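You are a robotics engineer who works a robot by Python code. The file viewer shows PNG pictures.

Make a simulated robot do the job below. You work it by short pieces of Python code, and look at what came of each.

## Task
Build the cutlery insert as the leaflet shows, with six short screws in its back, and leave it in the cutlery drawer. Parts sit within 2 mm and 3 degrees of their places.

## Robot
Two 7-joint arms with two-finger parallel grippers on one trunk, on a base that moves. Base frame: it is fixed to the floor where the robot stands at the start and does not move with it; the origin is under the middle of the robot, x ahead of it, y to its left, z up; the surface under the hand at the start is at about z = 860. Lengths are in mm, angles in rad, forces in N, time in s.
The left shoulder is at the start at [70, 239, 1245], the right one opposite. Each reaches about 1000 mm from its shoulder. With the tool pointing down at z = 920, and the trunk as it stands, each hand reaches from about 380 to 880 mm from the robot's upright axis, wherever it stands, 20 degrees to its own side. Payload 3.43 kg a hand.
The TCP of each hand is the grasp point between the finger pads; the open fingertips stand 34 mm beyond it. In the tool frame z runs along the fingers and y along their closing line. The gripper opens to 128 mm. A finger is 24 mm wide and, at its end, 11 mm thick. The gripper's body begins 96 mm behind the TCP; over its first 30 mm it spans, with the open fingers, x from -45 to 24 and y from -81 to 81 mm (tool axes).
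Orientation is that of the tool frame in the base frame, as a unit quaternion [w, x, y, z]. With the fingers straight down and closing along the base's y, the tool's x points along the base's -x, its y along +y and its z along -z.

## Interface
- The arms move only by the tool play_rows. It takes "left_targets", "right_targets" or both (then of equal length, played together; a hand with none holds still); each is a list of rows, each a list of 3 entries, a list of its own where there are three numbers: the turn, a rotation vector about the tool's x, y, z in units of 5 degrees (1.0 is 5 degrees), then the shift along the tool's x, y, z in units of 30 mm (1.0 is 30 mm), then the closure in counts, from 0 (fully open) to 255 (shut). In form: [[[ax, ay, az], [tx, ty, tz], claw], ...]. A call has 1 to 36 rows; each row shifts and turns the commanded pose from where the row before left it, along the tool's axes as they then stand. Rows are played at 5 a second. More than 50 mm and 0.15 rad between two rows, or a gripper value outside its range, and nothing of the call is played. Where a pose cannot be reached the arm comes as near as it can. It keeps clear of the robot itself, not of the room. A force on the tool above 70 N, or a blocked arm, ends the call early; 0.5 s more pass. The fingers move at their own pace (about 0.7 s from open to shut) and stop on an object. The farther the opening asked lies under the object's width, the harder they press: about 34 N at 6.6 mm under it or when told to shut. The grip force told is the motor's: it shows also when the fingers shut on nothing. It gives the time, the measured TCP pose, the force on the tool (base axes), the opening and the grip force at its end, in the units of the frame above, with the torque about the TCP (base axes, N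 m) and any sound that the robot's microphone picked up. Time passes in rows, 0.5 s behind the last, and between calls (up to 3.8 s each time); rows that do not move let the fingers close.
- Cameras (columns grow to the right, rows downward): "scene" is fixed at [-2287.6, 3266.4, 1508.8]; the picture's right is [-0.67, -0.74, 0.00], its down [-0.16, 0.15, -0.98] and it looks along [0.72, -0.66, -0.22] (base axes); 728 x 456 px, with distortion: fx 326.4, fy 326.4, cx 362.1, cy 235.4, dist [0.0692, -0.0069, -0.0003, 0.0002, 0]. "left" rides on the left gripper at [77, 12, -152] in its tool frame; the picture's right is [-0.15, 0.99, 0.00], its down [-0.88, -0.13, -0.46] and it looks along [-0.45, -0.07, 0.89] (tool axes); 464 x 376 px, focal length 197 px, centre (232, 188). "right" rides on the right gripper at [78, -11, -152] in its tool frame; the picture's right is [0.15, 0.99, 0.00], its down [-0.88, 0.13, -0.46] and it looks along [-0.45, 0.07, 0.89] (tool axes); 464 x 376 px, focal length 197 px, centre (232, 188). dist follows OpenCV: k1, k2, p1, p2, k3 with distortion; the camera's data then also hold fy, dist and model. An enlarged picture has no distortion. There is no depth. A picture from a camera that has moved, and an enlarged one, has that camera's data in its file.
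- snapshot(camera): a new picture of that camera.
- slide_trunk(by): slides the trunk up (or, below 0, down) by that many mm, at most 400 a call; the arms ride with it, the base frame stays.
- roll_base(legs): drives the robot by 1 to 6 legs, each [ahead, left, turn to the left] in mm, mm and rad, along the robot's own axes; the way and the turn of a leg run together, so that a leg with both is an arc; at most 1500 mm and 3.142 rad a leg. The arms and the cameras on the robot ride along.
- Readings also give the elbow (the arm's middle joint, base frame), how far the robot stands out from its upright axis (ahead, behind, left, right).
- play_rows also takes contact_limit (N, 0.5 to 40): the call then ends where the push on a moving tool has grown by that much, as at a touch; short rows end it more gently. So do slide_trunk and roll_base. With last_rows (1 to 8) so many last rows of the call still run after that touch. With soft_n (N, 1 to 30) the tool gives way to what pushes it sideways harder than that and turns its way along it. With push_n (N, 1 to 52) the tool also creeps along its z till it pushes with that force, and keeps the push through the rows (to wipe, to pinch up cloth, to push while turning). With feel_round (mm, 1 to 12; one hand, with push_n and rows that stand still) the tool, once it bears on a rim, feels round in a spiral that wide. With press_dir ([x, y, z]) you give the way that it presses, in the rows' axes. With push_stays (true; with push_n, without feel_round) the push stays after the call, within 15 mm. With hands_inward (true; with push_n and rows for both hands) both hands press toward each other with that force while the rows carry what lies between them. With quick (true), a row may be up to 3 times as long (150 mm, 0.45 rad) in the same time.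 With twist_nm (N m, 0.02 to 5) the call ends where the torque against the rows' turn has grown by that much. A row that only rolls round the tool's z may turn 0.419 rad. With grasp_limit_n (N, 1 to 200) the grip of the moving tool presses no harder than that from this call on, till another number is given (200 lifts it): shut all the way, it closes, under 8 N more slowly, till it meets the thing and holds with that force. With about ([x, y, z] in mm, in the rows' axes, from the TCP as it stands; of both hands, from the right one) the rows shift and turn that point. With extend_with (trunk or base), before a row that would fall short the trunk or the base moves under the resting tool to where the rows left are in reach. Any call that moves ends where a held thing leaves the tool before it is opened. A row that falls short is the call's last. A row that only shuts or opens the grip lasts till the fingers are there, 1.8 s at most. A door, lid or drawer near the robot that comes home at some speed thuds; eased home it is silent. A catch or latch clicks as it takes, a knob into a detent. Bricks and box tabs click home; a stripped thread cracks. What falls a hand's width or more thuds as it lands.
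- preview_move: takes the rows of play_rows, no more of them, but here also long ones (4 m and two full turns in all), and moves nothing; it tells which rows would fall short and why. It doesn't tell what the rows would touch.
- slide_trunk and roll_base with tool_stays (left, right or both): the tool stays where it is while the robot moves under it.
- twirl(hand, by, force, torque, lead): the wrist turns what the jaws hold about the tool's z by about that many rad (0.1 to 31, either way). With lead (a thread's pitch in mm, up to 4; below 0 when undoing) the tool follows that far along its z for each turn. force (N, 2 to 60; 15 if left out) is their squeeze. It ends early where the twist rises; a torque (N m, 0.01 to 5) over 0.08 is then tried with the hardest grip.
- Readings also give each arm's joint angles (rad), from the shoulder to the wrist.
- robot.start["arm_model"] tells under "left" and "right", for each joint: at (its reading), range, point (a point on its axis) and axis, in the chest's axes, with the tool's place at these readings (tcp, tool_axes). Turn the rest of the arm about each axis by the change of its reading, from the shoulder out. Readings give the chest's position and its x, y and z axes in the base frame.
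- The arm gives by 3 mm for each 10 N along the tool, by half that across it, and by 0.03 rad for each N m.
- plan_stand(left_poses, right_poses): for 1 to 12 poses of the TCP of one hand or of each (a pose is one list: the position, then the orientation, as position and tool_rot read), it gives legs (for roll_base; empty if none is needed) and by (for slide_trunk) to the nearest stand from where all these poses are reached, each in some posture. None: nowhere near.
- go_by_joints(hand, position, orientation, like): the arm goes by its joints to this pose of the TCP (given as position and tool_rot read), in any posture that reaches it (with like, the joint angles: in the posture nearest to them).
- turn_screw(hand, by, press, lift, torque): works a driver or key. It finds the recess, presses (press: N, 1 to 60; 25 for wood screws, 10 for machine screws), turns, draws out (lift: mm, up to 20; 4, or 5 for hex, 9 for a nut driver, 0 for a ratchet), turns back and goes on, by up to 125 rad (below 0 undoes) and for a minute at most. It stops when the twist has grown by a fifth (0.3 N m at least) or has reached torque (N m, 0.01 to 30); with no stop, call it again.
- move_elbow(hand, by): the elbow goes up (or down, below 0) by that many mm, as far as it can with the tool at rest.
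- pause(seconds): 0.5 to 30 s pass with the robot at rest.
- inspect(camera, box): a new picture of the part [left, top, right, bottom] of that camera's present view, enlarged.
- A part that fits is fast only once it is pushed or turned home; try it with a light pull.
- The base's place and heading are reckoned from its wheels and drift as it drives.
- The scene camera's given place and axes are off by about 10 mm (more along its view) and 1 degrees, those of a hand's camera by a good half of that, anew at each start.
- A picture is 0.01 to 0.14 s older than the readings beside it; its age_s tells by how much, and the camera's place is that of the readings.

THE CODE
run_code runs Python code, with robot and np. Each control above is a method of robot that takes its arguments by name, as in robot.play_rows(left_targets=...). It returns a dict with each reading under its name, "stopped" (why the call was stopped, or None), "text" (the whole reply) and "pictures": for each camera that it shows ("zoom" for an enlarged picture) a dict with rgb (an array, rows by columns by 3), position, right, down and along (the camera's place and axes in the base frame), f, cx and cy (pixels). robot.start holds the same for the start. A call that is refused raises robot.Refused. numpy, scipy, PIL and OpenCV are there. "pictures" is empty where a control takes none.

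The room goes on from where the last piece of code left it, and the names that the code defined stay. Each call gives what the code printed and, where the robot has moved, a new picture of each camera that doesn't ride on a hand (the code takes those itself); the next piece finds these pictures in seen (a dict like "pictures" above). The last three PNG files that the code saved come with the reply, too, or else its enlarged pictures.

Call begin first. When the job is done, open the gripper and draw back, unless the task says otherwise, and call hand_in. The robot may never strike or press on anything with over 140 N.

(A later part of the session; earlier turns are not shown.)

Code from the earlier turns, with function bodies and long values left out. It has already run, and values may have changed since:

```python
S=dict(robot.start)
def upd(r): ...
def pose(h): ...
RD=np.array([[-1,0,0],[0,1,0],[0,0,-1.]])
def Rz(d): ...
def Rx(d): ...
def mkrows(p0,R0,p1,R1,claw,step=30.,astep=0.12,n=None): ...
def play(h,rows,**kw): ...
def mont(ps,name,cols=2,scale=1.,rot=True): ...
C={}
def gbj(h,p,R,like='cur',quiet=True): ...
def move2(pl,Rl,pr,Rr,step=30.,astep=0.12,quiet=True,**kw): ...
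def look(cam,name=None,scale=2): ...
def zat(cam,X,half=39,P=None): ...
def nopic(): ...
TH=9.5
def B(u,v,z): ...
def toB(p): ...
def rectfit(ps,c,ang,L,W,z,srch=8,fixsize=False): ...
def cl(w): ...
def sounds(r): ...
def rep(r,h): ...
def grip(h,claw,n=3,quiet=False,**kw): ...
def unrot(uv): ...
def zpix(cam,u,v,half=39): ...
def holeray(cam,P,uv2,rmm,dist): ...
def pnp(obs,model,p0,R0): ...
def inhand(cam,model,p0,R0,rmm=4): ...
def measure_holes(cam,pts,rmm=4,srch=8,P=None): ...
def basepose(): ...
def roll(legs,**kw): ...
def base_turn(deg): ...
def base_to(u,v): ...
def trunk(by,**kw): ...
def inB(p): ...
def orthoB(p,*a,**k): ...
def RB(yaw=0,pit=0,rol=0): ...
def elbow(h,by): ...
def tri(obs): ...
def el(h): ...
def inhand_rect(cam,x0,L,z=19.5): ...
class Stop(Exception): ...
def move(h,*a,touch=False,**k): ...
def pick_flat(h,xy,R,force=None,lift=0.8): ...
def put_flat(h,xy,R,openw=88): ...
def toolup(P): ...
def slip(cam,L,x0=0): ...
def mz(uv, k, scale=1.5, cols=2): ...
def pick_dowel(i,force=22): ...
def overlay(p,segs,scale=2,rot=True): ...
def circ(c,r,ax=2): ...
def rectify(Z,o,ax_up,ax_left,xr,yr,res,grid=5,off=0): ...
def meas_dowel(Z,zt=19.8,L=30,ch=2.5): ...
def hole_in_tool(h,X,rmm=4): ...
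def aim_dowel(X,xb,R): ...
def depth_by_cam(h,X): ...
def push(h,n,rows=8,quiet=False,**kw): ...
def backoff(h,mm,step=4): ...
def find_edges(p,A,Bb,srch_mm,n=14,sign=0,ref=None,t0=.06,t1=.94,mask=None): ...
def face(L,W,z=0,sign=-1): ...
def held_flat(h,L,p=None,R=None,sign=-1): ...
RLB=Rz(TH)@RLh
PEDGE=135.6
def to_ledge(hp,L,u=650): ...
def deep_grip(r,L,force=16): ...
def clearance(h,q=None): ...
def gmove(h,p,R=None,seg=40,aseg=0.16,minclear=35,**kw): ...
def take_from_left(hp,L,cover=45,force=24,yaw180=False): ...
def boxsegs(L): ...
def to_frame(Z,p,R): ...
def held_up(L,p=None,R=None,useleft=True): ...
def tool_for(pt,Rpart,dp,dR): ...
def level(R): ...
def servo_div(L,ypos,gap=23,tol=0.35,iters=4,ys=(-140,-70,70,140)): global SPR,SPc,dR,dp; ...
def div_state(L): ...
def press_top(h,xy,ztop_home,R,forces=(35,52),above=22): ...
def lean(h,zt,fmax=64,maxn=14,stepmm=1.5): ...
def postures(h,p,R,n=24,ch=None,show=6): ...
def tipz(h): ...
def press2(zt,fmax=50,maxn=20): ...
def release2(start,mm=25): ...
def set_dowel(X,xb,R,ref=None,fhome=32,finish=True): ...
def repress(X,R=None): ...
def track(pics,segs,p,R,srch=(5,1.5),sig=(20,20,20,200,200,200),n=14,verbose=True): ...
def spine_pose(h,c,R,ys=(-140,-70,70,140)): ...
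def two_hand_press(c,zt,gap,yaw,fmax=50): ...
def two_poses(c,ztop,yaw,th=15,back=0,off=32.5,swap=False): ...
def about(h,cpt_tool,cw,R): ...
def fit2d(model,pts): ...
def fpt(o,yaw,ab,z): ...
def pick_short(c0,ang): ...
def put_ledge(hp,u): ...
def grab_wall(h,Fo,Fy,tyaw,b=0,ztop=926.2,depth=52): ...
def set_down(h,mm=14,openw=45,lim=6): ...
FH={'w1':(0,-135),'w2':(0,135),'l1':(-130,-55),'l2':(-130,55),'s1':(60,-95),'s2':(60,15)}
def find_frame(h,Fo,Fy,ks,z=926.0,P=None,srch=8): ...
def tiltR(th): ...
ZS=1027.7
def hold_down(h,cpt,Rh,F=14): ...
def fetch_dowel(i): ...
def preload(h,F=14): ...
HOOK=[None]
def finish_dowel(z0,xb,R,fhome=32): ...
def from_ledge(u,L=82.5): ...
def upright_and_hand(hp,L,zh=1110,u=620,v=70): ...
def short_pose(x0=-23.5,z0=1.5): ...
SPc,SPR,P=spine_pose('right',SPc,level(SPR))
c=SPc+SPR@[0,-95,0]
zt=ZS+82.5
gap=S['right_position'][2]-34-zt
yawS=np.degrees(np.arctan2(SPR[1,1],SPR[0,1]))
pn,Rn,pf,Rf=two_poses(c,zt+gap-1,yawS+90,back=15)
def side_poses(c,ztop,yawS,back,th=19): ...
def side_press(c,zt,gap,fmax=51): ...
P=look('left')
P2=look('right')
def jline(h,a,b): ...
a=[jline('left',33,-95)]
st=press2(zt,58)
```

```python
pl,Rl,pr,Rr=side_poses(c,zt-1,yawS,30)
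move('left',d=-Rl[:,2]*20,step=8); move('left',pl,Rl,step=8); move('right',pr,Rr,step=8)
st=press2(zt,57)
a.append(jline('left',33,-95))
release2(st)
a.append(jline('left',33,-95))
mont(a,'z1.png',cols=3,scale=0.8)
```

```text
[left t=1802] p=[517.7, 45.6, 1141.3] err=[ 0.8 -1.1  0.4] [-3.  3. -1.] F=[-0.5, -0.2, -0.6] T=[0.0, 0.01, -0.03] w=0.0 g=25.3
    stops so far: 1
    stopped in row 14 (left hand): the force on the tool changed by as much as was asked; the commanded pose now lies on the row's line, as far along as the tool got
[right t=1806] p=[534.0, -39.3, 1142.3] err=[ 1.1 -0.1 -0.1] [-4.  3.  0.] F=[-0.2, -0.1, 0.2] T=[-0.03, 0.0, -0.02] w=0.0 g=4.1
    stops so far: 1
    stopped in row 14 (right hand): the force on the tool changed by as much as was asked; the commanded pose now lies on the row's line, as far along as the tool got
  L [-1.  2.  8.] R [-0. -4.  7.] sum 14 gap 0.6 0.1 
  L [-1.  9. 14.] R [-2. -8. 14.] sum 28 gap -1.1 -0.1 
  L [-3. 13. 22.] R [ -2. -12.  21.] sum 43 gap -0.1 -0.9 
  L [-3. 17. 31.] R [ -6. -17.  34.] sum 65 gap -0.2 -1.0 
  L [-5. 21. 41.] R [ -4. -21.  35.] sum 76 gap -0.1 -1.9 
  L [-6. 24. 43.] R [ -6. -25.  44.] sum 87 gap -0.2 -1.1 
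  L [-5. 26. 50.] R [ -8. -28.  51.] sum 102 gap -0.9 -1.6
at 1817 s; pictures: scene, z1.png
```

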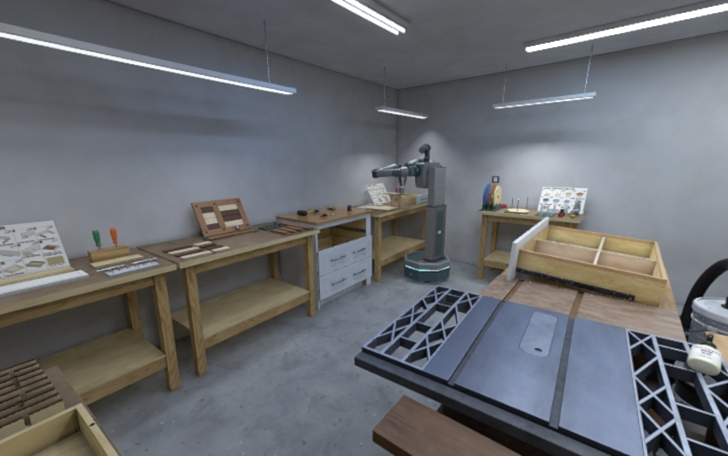

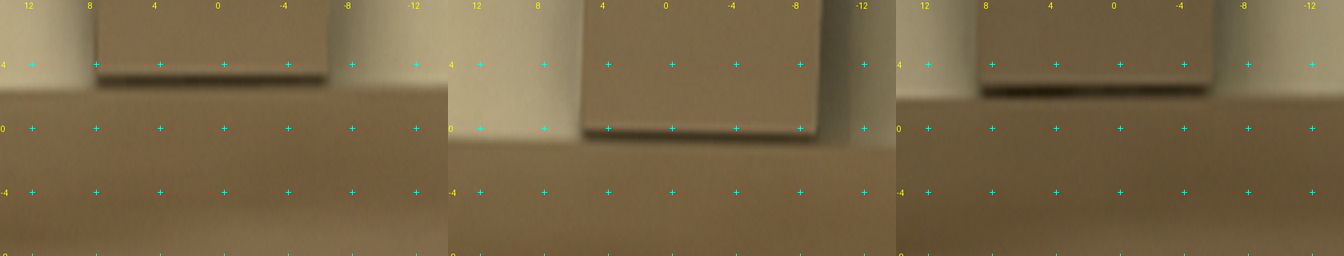

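```python
move('right',d=B(0,-30,50)); move('left',d=B(20,30,50))
move('right',B(600,-220,1240),RB(-240)); move('right',B(600,-250,1240),RB(-150)); move('right',B(580,-350,1250),RB(-60)); el('right')
move('left',B(640,70,1220),RB(-60)); move('left',B(660,90,1220),RB(0)); move('left',B(660,60,1200),RB(90),claw=cl(40))
move('left',B(630,-50,1170),RB(90),hold=2); el('left')
HOOK[0]=None
HR2=measure_holes('left',[np.r_[(SPc+SPR@[a,15,0])[:2],ZS] for a in(15,-15)]); print([toB(x).round(1) for x in HR2])
for i,X,ref in((6,HR2[0],HR2[1]),(7,HR2[1],None)):
    move('left',B(630,50,1170),RB(90)); move('left',B(660,200,1160),RB(45))
    xb=fetch_dowel(i)
    move('left',B(660,200,1160),RB(45))
    move('left',B(630,50,1165),RB(90))
    set_dowel(X,xb,RB(90),ref=ref,fhome=40)
    move('left',d=[0,0,40])
grip('left',cl(40),quiet=True)
P=look('left'); mont([P,zat('left',HR2[0]+B(0,-10,0),39,P)],'z1.png',scale=1.2)
```

```text
right elbow [ 367. -599. 1405.] [1.785, 0.773, -1.421, 1.934, -1.316, 1.794, -1.124]
left elbow [ 643.  289. 1391.] [1.724, 0.489, -1.546, 1.981, -1.412, 1.604, 0.15]
[array([ 630.2,  -65.9, 1027.7]), array([ 630.9,  -95.9, 1027.7])]
[left t=1854] p=[841.5, 467.2, 911.9] err=[0.4 0.2 2.4] [2. 2. 4.] F=[0.24, 2.03, 1.03] T=[0.14, 0.04, -0.01] w=6.4 g=28.8
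    stops so far: 1
[left t=1857] p=[839.8, 467.2, 973.2] err=[-1.3  0.2 -0.3] [-2.  4.  6.] F=[-0.4, 0.2, -0.4] T=[0.01, -0.03, -0.02] w=6.4 g=29.1
    stops so far: 1
dowel x bottom -0.35 top -0.75
hole in tool [-0.96  0.45 89.05] offset [-0.7   0.69  0.  ] world [ 629.72  -64.96 1027.7 ]
  low hover off [0.4  0.67 0.  ]
  low hover off [-0.13 -0.74  0.  ]
[left t=1873] p=[631.3, 38.6, 1075.2] err=[-0.3 -0.7  0. ] [1. 2. 3.] F=[0.6, 0.8, 0.2] T=[0.01, -0.03, 0.01] w=6.4 g=28.6
    stops so far: 1
    stopped in row 17 (left hand): the force on the tool changed by as much as was asked; the commanded pose now lies on the row's line, as far along as the tool got
depth at touch 2.3
[left t=1890] p=[630.0, 37.6, 1071.3] err=[-1.6 -1.7 -3.9] [1. 2. 8.] F=[-0.43, 1.63, 7.85] T=[0.06, 0.03, -0.01] w=6.4 g=28.9
    the left tool went since the first touch: [-1.2, 0.1, -2.4]
    stops so far: 1
depth after search 6.2
[left t=1900] p=[630.6, 36.4, 1085.4] err=[ 0.7 -1.5  0. ] [ 2.  6. -0.] F=[0.8, 0.3, 0.0] T=[0.02, -0.01, 0.04] w=0.1 g=27.0
    stops so far: 1
    stopped in row 12 (left hand): the force on the tool changed by as much as was asked; the commanded pose now lies on the row's line, as far along as the tool got
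[left t=1904] p=[630.1, 36.8, 1080.7] err=[ 0.2 -1.1  0. ] [ 6. -2. -0.] F=[-3.35, 3.28, 35.13] T=[0.3, 0.08, 0.01] w=0.1 g=26.0
    stops so far: 1
other hand [0.1, -0.2, 0.1]
dowel stands 19.0 proud
[left t=1925] p=[833.3, 507.4, 910.5] err=[-1.   1.1  1. ] [-2.  2.  0.] F=[0.14, 0.48, 0.74] T=[-0.02, 0.0, -0.01] w=6.2 g=29.4
    stops so far: 1
[left t=1928] p=[832.7, 506.2, 975.7] err=[-1.6 -0.1  2.2] [-2.  2.  0.] F=[-0.1, 0.0, 0.6] T=[0.0, -0.02, 0.0] w=6.2 g=29.3
    stops so far: 1
dowel x bottom -0.60 top -1.60
hole in tool [-2.24  1.84 88.04] offset [-1.61  1.63  0.  ] world [ 629.29  -95.28 1027.7 ]
[left t=1944] p=[636.8, 10.0, 1074.7] err=[0.8 0.4 0. ] [-0.  3. -3.] F=[-1.7, -0.2, 0.1] T=[-0.07, 0.03, 0.04] w=6.2 g=28.6
    stops so far: 1
    stopped in row 18 (left hand): the force on the tool changed by as much as was asked; the commanded pose now lies on the row's line, as far along as the tool got
depth at touch 2.8
[left t=1960] p=[637.1, 9.8, 1073.2] err=[ 1.1  0.2 -1.5] [ -1.  -4. -31.] F=[0.19, -0.76, 8.0] T=[-0.06, 0.06, 0.04] w=6.2 g=29.5
    the left tool went since the first touch: [0.1, 0.8, -1.3]
    stops so far: 1
depth after search 4.3
[left t=1971] p=[637.8, 9.8, 1085.7] err=[ 0.8 -0.6  0. ] [ 1.  4. -2.] F=[-0.3, -0.6, -0.3] T=[0.02, 0.02, -0.02] w=0.0 g=26.2
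    stops so far: 1
    stopped in row 13 (left hand): the force on the tool changed by as much as was asked; the commanded pose now lies on the row's line, as far along as the tool got
[left t=1975] p=[637.6, 10.6, 1080.5] err=[0.6 0.2 0. ] [ 0. -3. -2.] F=[-1.54, 2.49, 34.93] T=[0.07, 0.13, 0.02] w=0.0 g=26.4
    stops so far: 1
other hand [0.2, 0.0, -0.1]
dowel stands 18.8 proud
at 1980 s; pictures: scene, z1.png
```

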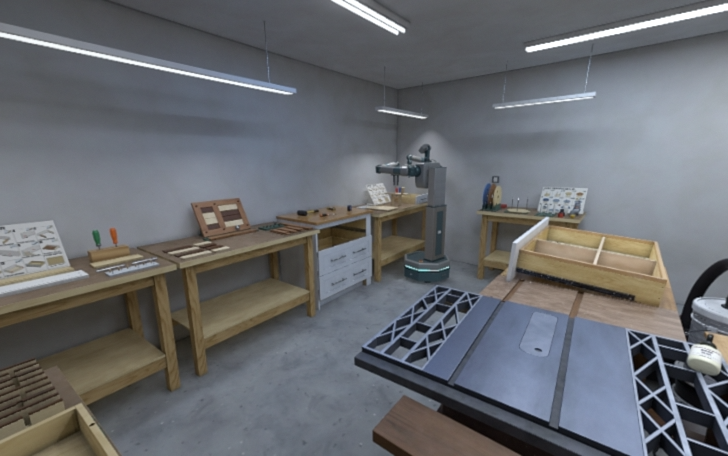

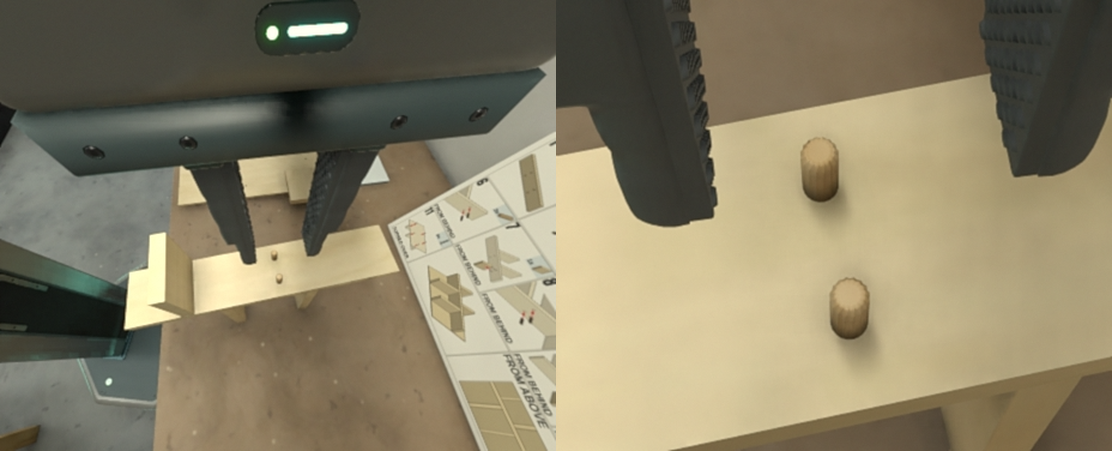

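```python
SPc,SPR,P=spine_pose('left',SPc,Rz(3)@level(SPR),ys=(-30,60,140)); print(toB(SPc),np.degrees(np.arctan2(SPR[1,1],SPR[0,1]))-TH)
move('left',B(700,110,1170),RB(90),claw=cl(88))
def deep_grip(r,L,force=16):
    cu,cv,_=toB([r[0],r[1],0]); R=Rz(r[2])@RD; off=cv-(PEDGE-15.5)
    g=np.array([r[0],r[1],0])+R[:,0]*off
    move('left',[g[0],g[1],925],R,step=8)
    move('left',[g[0],g[1],898],R,step=3,contact_limit=2.5)
    grip('left',cl(70),n=2,quiet=True); grip('left',255,n=7,grasp_limit_n=force)
    move('left',d=[0,0,8],step=2); return off
off=from_ledge(717)
u,v,zh=620,70,1110
move('left',B(717,120,970),RB(90),step=10)
gmove('left',B(u+40,v+40,1010),Rz(TH)@Rx(-30)@Rz(90)@RD,astep=0.05,step=10)
gmove('left',B(u,v+20,(1010+zh)/2+10),Rz(TH)@Rx(-60)@Rz(90)@RD,astep=0.05,step=10)
gmove('left',B(u,v,zh),RLB,astep=0.05,step=10); el('left')
grip('right',cl(50),quiet=True)
move('right',B(u-20,v-220,zh+130),RB(0))
move('right',B(u,v-11,zh+110),RB(0),hold=2); el('right')
hp=short_pose(-off)
```

```text
track shift [-1.62  0.82 -0.1 ] turn deg [0.   0.01 0.58] inl [39, 46, 40, 0] of 127 mad 0.01
[ 614.21091536  -82.48161807 1027.79609394] 3.4947725845746938
rect [683.54 259.01  99.23  82.47  65.29] n [20, 20, 20, 20] mad 0.17
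on ledge [716.9 142.6   0. ] 89.72935971756061
[left t=1993] p=[687.8, 234.7, 898.8] err=[ 0.6 -2.1  0.8] [-2.  4.  2.] F=[0.04, -0.15, 0.01] T=[-0.01, -0.04, -0.03] w=65.5 g=13.4
    stops so far: 1
left clear (288, 'cabinet') elbow [ 497.  526. 1239.]
left clear (276, 'cabinet') elbow [ 431.  574. 1244.]
left clear (206, 'bench') elbow [ 404.  564. 1166.]
left elbow [ 404.  564. 1166.] [0.421, 1.183, -0.798, 2.058, -0.298, 0.614, -1.789]
right elbow [ 538. -267. 1415.] [1.773, -0.122, -1.442, 1.517, -1.377, 1.686, -1.709]
 track shift [-2.94  1.01  1.23] turn deg [ 0.03 -0.   -0.04] inl [11, 8, 14, 14] of 52 mad 0.09
  in left [-25.48   0.66   2.73]
at 2015 s; pictures: scene, z1.png
```

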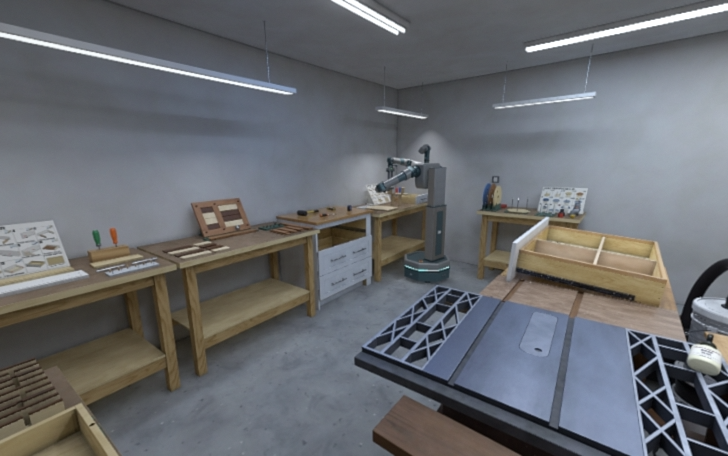

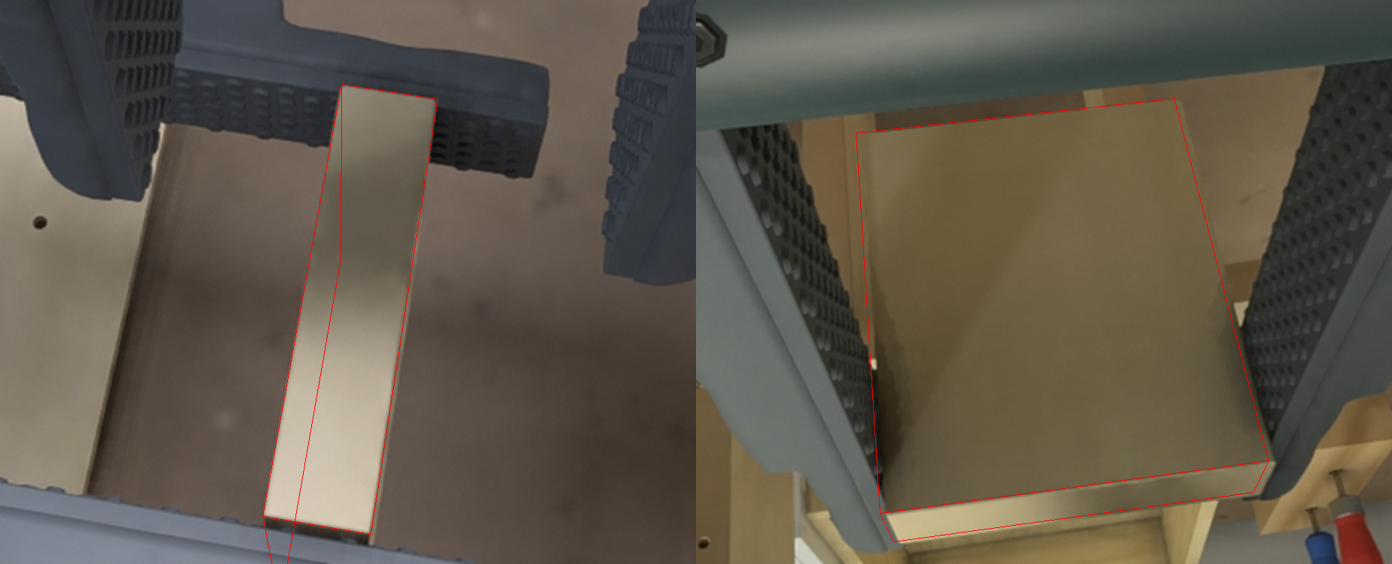

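```python
take_from_left(hp,82.5,cover=42,force=22)
dp,dR,Zr,ov=held_up(82.5,np.array([0,0,82.5-9.]),np.eye(3))
move('right',d=[0,0,50],step=10)
move('right',B(630,-30,1170),RB(-86.5),step=15,astep=0.07)
pt,Rt=tool_for(SPc+SPR@[0,15,-50],level(SPR),dp,dR)
move('right',pt,Rt,step=10); el('right')
gmove('left',B(650,200,1170),Rz(TH)@Rx(-45)@Rz(90)@RD)
gmove('left',B(680,180,1220),RB(60)); move('left',B(680,150,1220),RB(0),claw=255,grasp_limit_n=25); el('left')
SEGS=[([33,-80,0],[33,165,0],-1,[1,0,0]),([-33,-80,0],[-33,165,0],-1,[-1,0,0]),([-33,165,0],[33,165,0],-1,[0,1,0])]
ok=servo_div(82.5,15,iters=6,gap=24,ys=(-40,60,140)); print(ok)
P=look('right'); mont([ov.resize((464,376)),P,zat('right',SPc+SPR@[10,15,-20],39,P)],'z1.png',cols=3)
```

```text
receiver [ 619.4   60.2 1117.1] [0.02 0.01 0.08]
[right t=2023] p=[599.8, 162.9, 1117.9] err=[-1.2  1.3  0.8] [-6.  5.  6.] F=[0.06, 1.94, 0.0] T=[0.01, -0.03, -0.01] w=14.7 g=17.7
    stops so far: 1
[left t=2023] p=[599.8, 172.5, 1108.2] err=[-0.1  1.1 -1.8] [-3.  1. -1.] F=[-0.11, -1.84, 0.07] T=[-0.02, 0.02, 0.02] w=65.5 g=13.1
    stops so far: 1
 track shift [-2.34 -0.06  0.41] turn deg [-0.02 -0.34  0.  ] inl [22, 22, 14] of 64 mad 0.07
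  by left [-2.340e+00 -6.000e-02  7.391e+01] [-0.02 -0.34  0.  ]
 track shift [-0.27 -0.45  0.01] turn deg [-0.1  -0.32 -0.03] inl [14, 14, 0, 14, 14, 14] of 70 mad 0.03
  by right [-2.62 -0.51 73.92] [-0.12 -0.66 -0.02]
right elbow [ 516. -405. 1391.] [1.73, 0.194, -1.595, 1.759, -1.407, 1.543, -0.302]
left clear (310, 'cabinet') elbow [ 404.  596. 1281.]
left clear (376, 'wallB') elbow [ 558.  478. 1340.]
left elbow [ 573.  459. 1370.] [1.653, 0.927, -1.332, 2.023, -1.391, 1.819, -1.792]
 track shift [ 0.12 -1.05 -0.84] turn deg [-0.02 -0.03  0.05] inl [54, 41, 40] of 135 mad 0.08
  servo: off [  0.45   0.37 -25.74] deg [-0.1  -0.18 -0.32] in hand [-2.33 -0.54 73.92]
 track shift [ 0.17  1.15 -0.54] turn deg [-0.02 -0.02 -0.06] inl [49, 38, 40] of 128 mad 0.04
  servo: off [-2.65  0.99  0.12] deg [0.25 0.06 0.21] in hand [-2.31 -0.55 73.92]
 track shift [ 0.8   0.1  -0.28] turn deg [-0.01 -0.01 -0.03] inl [50, 36, 40] of 132 mad 0.03
  servo: off [ 0.49 -0.05  0.53] deg [ 0.24 -0.    0.21] in hand [-2.31 -0.57 73.92]
 track shift [-0.43 -0.04 -0.69] turn deg [-0.02 -0.03  0.02] inl [50, 37, 40] of 130 mad 0.06
  servo: off [ 0.09 -0.35 -0.72] deg [0.25 0.05 0.24] in hand [-2.31 -0.57 73.93]
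True
at 2050 s; pictures: scene, z1.png
```

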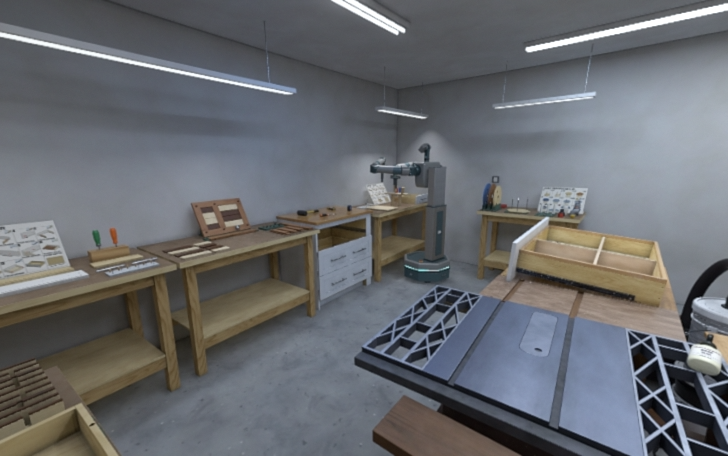

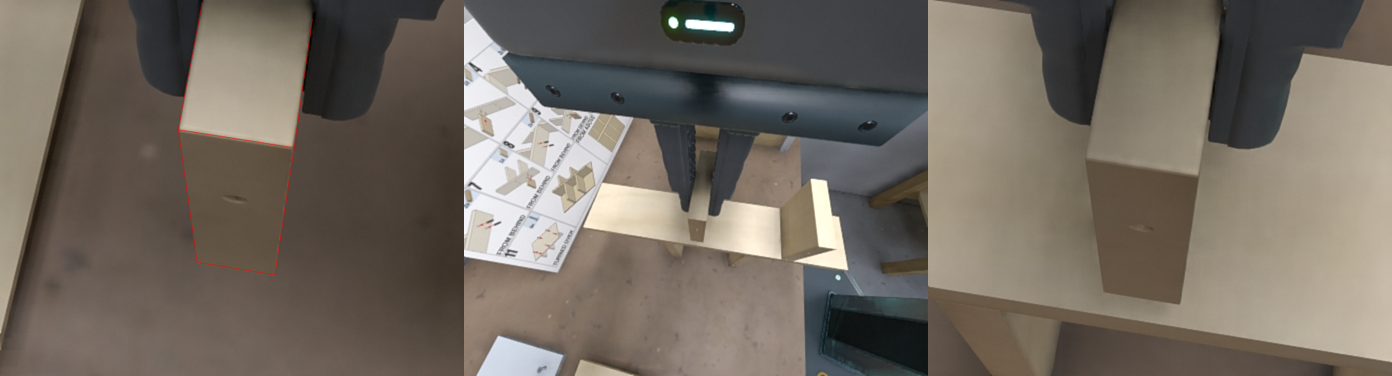

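```python
r=move('right',d=[0,0,-22],step=0.7,contact_limit=7,touch=True,quiet=False)
print('gap now',S['right_position'][2]-dp[2]-ZS)
push('right',16,rows=10); g=S['right_position'][2]-dp[2]-ZS; print('gap',g)
assert g<16.8
push('right',23,rows=10,grasp_limit_n=200); print('gap',S['right_position'][2]-dp[2]-ZS)
grip('right',cl(40),n=3,quiet=True)
backoff('right',75,step=10)
c=SPc+SPR@[0,15,0]; zt=ZS+82.5
press_top('right',c,zt,level(SPR),forces=(50,),above=24)
gap=S['right_position'][2]-34-zt
backoff('right',45)
yawS=np.degrees(np.arctan2(SPR[1,1],SPR[0,1]))
gbj('left',B(680,120,1220),RB(0)); move('left',B(670,80,1220),RB(-60))
st=side_press(c,zt,gap,fmax=56)
P=look('left');P2=look('right')
mont([zat('left',SPc+SPR@[33,15,-5],25,P),zat('right',SPc+SPR@[-33,15,-5],25,P2)],'z1.png',scale=1.2)
release2(st)
```

```text
[right t=2055] p=[633.4, 26.3, 1118.9] err=[ 1.3 -0.1  0. ] [-7. -1.  5.] F=[0.2, 0.1, -0.6] T=[0.02, -0.04, 0.01] w=14.7 g=17.4
    stops so far: 1
    stopped in row 19 (right hand): the force on the tool changed by as much as was asked; the commanded pose now lies on the row's line, as far along as the tool got
gap now 17.274870526735413
[right t=2057] p=[633.6, 25.3, 1115.7] err=[ 1.5 -1.1 -0. ] [0. 1. 2.] F=[1.32, -1.2, 13.67] T=[-0.02, -0.04, -0.03] w=14.7 g=18.0
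    stops so far: 1
gap 14.074870526735367
[right t=2059] p=[632.5, 26.0, 1114.0] err=[ 0.4 -0.4 -0. ] [ 2. -3.  2.] F=[1.57, -1.99, 20.24] T=[-0.04, 0.13, 0.04] w=14.4 g=33.7
    stops so far: 1
gap 12.374870526735322
[right t=2071] p=[633.8, 25.1, 1158.3] err=[-0.2  1.   0. ] [-0.  3. -5.] F=[0.0, -0.3, 0.2] T=[0.01, 0.04, -0.01] w=0.2 g=3.5
    stops so far: 1
    stopped in row 18 (right hand): the force on the tool changed by as much as was asked; the commanded pose now lies on the row's line, as far along as the tool got
gap at touch 14.1
[right t=2074] p=[632.9, 24.9, 1151.8] err=[-1.1  0.8  0. ] [ 3. -5. -5.] F=[-1.45, -4.75, 39.35] T=[-0.22, 0.18, 0.03] w=0.2 g=4.1
    stops so far: 1
gap 7.6
right elbow [ 430. -518. 1483.] [1.962, 0.504, -1.719, 1.93, -1.241, 1.499, 2.206]
right clear (220, 'wallR') elbow [ 443. -521. 1432.]
right elbow [ 464. -505. 1412.] [1.765, 0.461, -1.658, 1.848, -1.25, 1.232, 2.241]
left clear (408, 'leaflet') elbow [ 599.  414. 1357.]
left elbow [ 621.  380. 1330.] [1.515, 0.712, -1.307, 2.157, -1.534, 1.456, -2.841]
[left t=2104] p=[624.2, 65.9, 1149.7] err=[ 0.  -0.8  0.3] [-1.  4. -3.] F=[0.3, -0.3, -0.3] T=[0.01, 0.0, -0.02] w=0.4 g=25.5
    stops so far: 1
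    stopped in row 13 (left hand): the force on the tool changed by as much as was asked; the commanded pose now lies on the row's line, as far along as the tool got
[right t=2108] p=[642.7, -19.9, 1149.4] err=[-1.2 -1.3 -0.3] [-3. -2.  5.] F=[-0.9, 0.4, 0.1] T=[0.02, -0.03, 0.03] w=0.2 g=3.8
    stops so far: 1
    stopped in row 12 (right hand): the force on the tool changed by as much as was asked; the commanded pose now lies on the row's line, as far along as the tool got
  L [-1.  3.  6.] R [ 0. -4.  7.] sum 13 gap 7.2 7.0 
  L [-0.  9. 16.] R [ 0. -7. 14.] sum 30 gap 7.2 6.9 
  L [-1. 10. 22.] R [  0. -10.  21.] sum 42 gap 7.3 6.9 
  L [-1. 14. 27.] R [ -0. -15.  26.] sum 54 gap 6.3 7.2 
  L [-0. 17. 30.] R [  0. -18.  31.] sum 60 gap 4.8 4.5 
  L [-1. 21. 33.] R [  1. -21.  35.] sum 68 gap 3.6 2.6 
  L [-1. 25. 39.] R [  1. -23.  39.] sum 77 gap 1.1 1.9 
  L [-1. 29. 43.] R [  0. -27.  41.] sum 84 gap 0.4 0.4 
  L [-1. 33. 46.] R [  2. -32.  48.] sum 95 gap -0.1 -0.1 
  L [-1. 33. 49.] R [  4. -32.  49.] sum 98 gap -0.1 -0.1
at 2122 s; pictures: scene, z1.png
```

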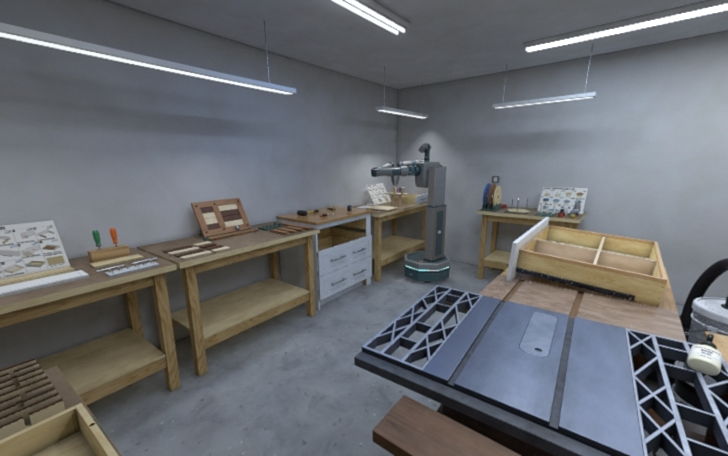

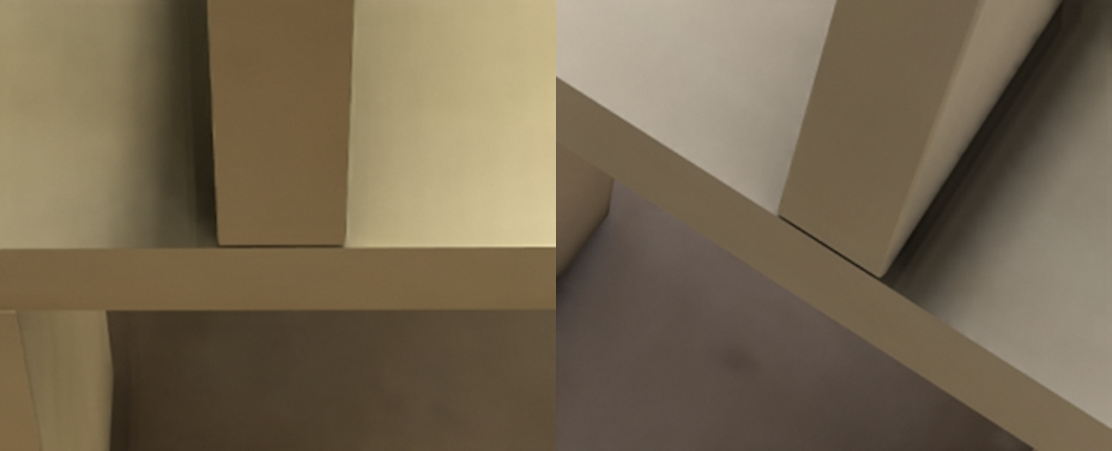

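```python
move('right',d=B(0,-30,50)); move('left',d=B(20,30,50))
move('right',B(600,-220,1240),RB(-240)); move('right',B(600,-250,1240),RB(-150)); move('right',B(580,-400,1250),RB(-60)); el('right')
move('left',B(670,80,1220),RB(-60)); move('left',B(660,90,1220),RB(0)); move('left',B(660,60,1220),RB(90),claw=cl(45))
move('left',B(660,-40,1200),RB(90),hold=2)
SEGS=[([33,30,0],[33,165,0],-1,[1,0,0]),([-33,30,0],[-33,165,0],-1,[-1,0,0]),([-33,165,0],[33,165,0],-1,[0,1,0])]
SPc,SPR,P=spine_pose('left',SPc,level(SPR),ys=(70,140)); yawS=np.degrees(np.arctan2(SPR[1,1],SPR[0,1])); print(toB(SPc),yawS-TH)
move('left',B(640,100,1200),RB(90))
gmove('left',B(620,90,1130),Rz(TH)@Rx(-45)@Rz(90)@RD)
gmove('left',B(610,70,1080),RLB); el('left')
def tiltS(th): return Rz(yawS)@Rx(-th)@Rz(180)@RD
gmove('left',B(600,60,1060),tiltS(90)); el('left')
g=SPc+level(SPR)@[15,-20,0]; g[2]=1020.2
gmove('left',g-tiltS(90)[:,2]*75,tiltS(90)); el('left')
P=look('left','l.png')
```

```text
right elbow [ 334. -624. 1400.] [1.782, 0.871, -1.421, 1.906, -1.337, 1.81, -1.25]
 track shift [-0.37  0.   -0.17] turn deg [-0.01  0.    0.37] inl [66, 64, 40] of 170 mad 0.02
[ 614.36433771  -82.19000023 1027.86569948] 3.1538602380322622
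left clear (334, 'cabinet') elbow [ 466.  560. 1294.]
left clear (178, 'bench') elbow [ 410.  566. 1179.]
left elbow [ 410.  566. 1179.] [0.508, 1.21, -0.997, 2.035, -0.136, 0.611, -2.007]
left clear (158, 'bench') elbow [ 427.  564. 1200.]
left elbow [ 427.  564. 1200.] [0.721, 1.23, -1.351, 2.068, 0.185, 0.524, -0.803]
left clear (117, 'bench') elbow [ 449.  528. 1151.]
left elbow [ 449.  528. 1151.] [0.67, 1.084, -1.361, 2.037, 0.206, 0.426, -0.908]
at 2164 s; pictures: scene, l.png
```

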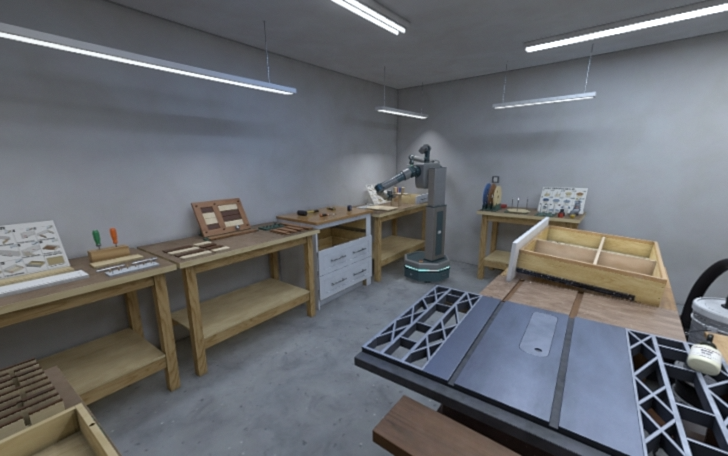

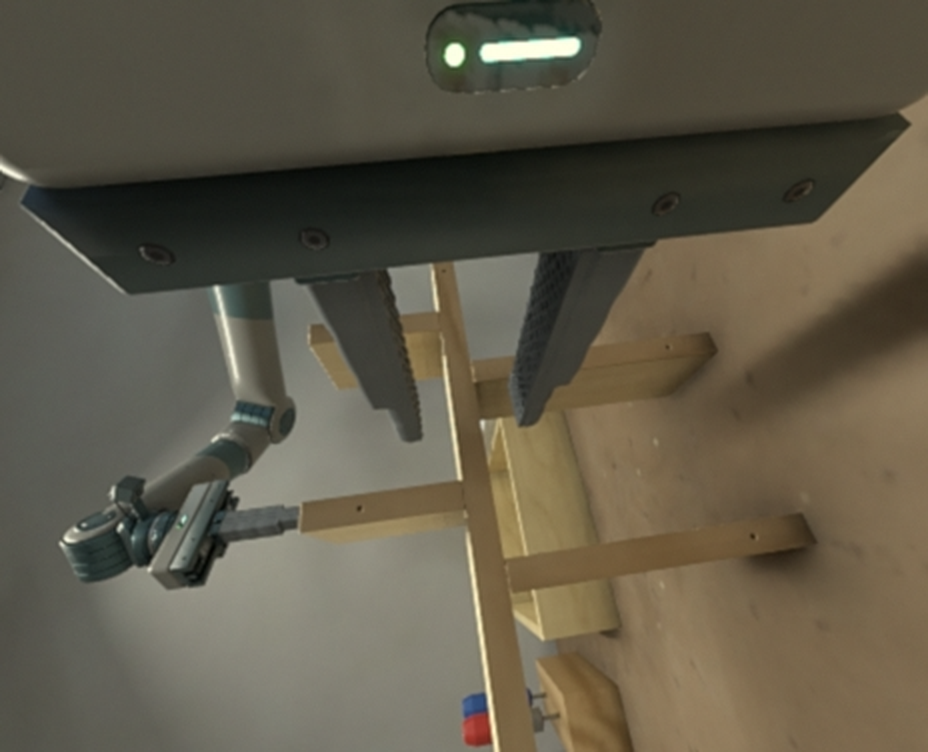

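```python
move('left',g,step=6,contact_limit=4); el('left')
grip('left',cl(22),n=2,quiet=True); grip('left',255,n=5,grasp_limit_n=200)
move('left',d=[0,0,14],step=3,hold=2,quiet=False)
u0,v0,_=toB(g)
for th in(75,60,45,30,15,0):
    z=860+48*np.cos(np.radians(th))+160*np.sin(np.radians(th))+14
    gmove('left',B(u0,-130+(v0+130)*th/90,z),tiltS(th),astep=0.045,step=9,minclear=45)
el('left'); rep(upd(robot.pause(seconds=0.5)),'left')
P=look('left','l.png')
```

```text
left elbow [ 481.  478. 1111.] [0.7, 0.922, -1.356, 2.023, 0.187, 0.274, -0.89]
[left t=2170] p=[596.4, 32.5, 1020.5] err=[-0.3  1.9  0.3] [-0.  1. -7.] F=[-0.7, -0.5, -0.06] T=[-0.03, -0.05, -0.04] w=14.8 g=33.8
    stops so far: 1
[left t=2171] p=[596.3, 30.2, 1035.4] err=[-0.4 -0.4  1.2] [ 2.  5. -4.] F=[-0.34, -0.25, -4.88] T=[0.02, 0.07, -0.02] w=14.8 g=33.8
    stops so far: 1
left clear (201, 'bench') elbow [ 541.  471. 1200.]
left clear (251, 'bench') elbow [ 593.  429. 1289.]
left clear (285, 'bench') elbow [ 626.  350. 1368.]
left clear (298, 'bench') elbow [ 640.  248. 1432.]
left clear (290, 'bench') elbow [ 638.  163. 1442.]
left clear (240, 'drawer') elbow [ 643.  122. 1380.]
left elbow [ 643.  122. 1380.] [1.749, 0.084, -2.285, 1.836, 1.571, -0.848, -1.173]
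[left t=2186] p=[607.7, -31.7, 922.0] err=[ 0.8 -1.5  0. ] [-2. -0. -0.] F=[0.03, -0.03, -5.19] T=[-0.12, 0.07, 0.03] w=14.8 g=34.1
    stops so far: 1
at 2186 s; pictures: scene, l.png
```

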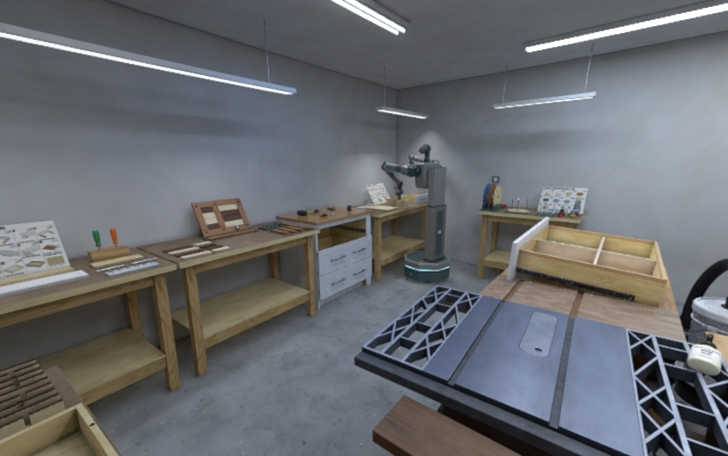

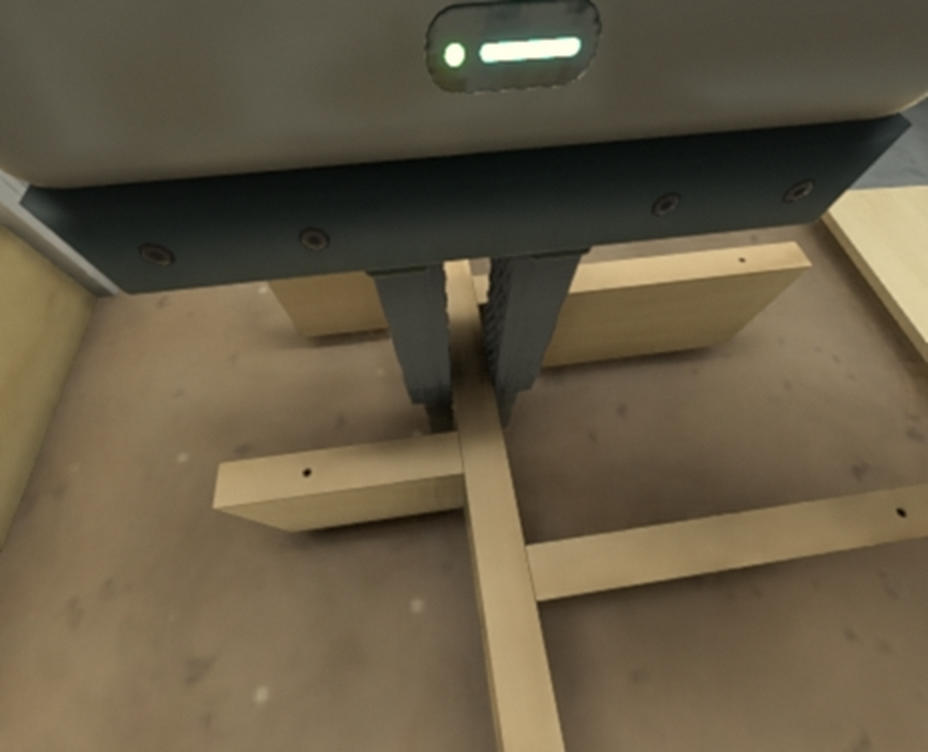

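```python
move('left',B(610,-100,922),Rz(TH+183+60)@RD,step=6,astep=0.05)
move('left',B(620,-90,922),Rz(TH+183+120)@RD,step=6,astep=0.05)
move('left',B(630,-70,922),RB(0),step=6,astep=0.05)
move('left',B(630,-35,920),RB(0),step=6); el('left')
set_down('left',20)
move('left',d=[0,0,110],step=15)
move('left',B(660,150,1230),RB(0)); el('left')
gbj('left',B(640,220,1230),RB(0),like=[1.8,0.9,-1.5,2.0,-1.3,1.7,-1.8]); el('left')
gbj('right',B(580,-300,1200),RB(0))
move('right',B(630,-70,1130),RB(0),claw=0,hold=3)
P=look('right','r.png')
Fo,Fy=find_frame('right',B(610,-35,0)[:2],TH+90,list(FH),P=P)
```

```text
left elbow [ 649.  257. 1329.] [1.614, 0.41, -2.124, 1.925, 1.407, -1.058, 1.772]
[left t=2206] p=[628.2, 68.9, 906.5] err=[ 1.1 -0.6  0. ] [ 0. -4.  0.] F=[-0.1, 0.9, -2.0] T=[-0.13, -0.14, 0.0] w=14.9 g=33.7
    stops so far: 1
    stopped in row 17 (left hand): the force on the tool changed by as much as was asked; the commanded pose now lies on the row's line, as far along as the tool got
left elbow [ 531.  469. 1479.] [2.164, 0.92, -1.944, 2.072, 1.929, -1.508, 1.295]
left elbow [ 496.  529. 1432.] [2.091, 1.117, -1.806, 2.136, -1.258, 1.649, -1.909]
frame [609.72 -35.71   0.  ] yaw 89.77 ['w1', 'w2', 'l1', 'l2', 's1', 's2'] [[0.02, -0.13], [-0.05, -0.06], [0.06, 0.11], [0.1, -0.01], [-0.01, 0.05], [-0.11, 0.05]]
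at 2222 s; pictures: scene, r.png
```

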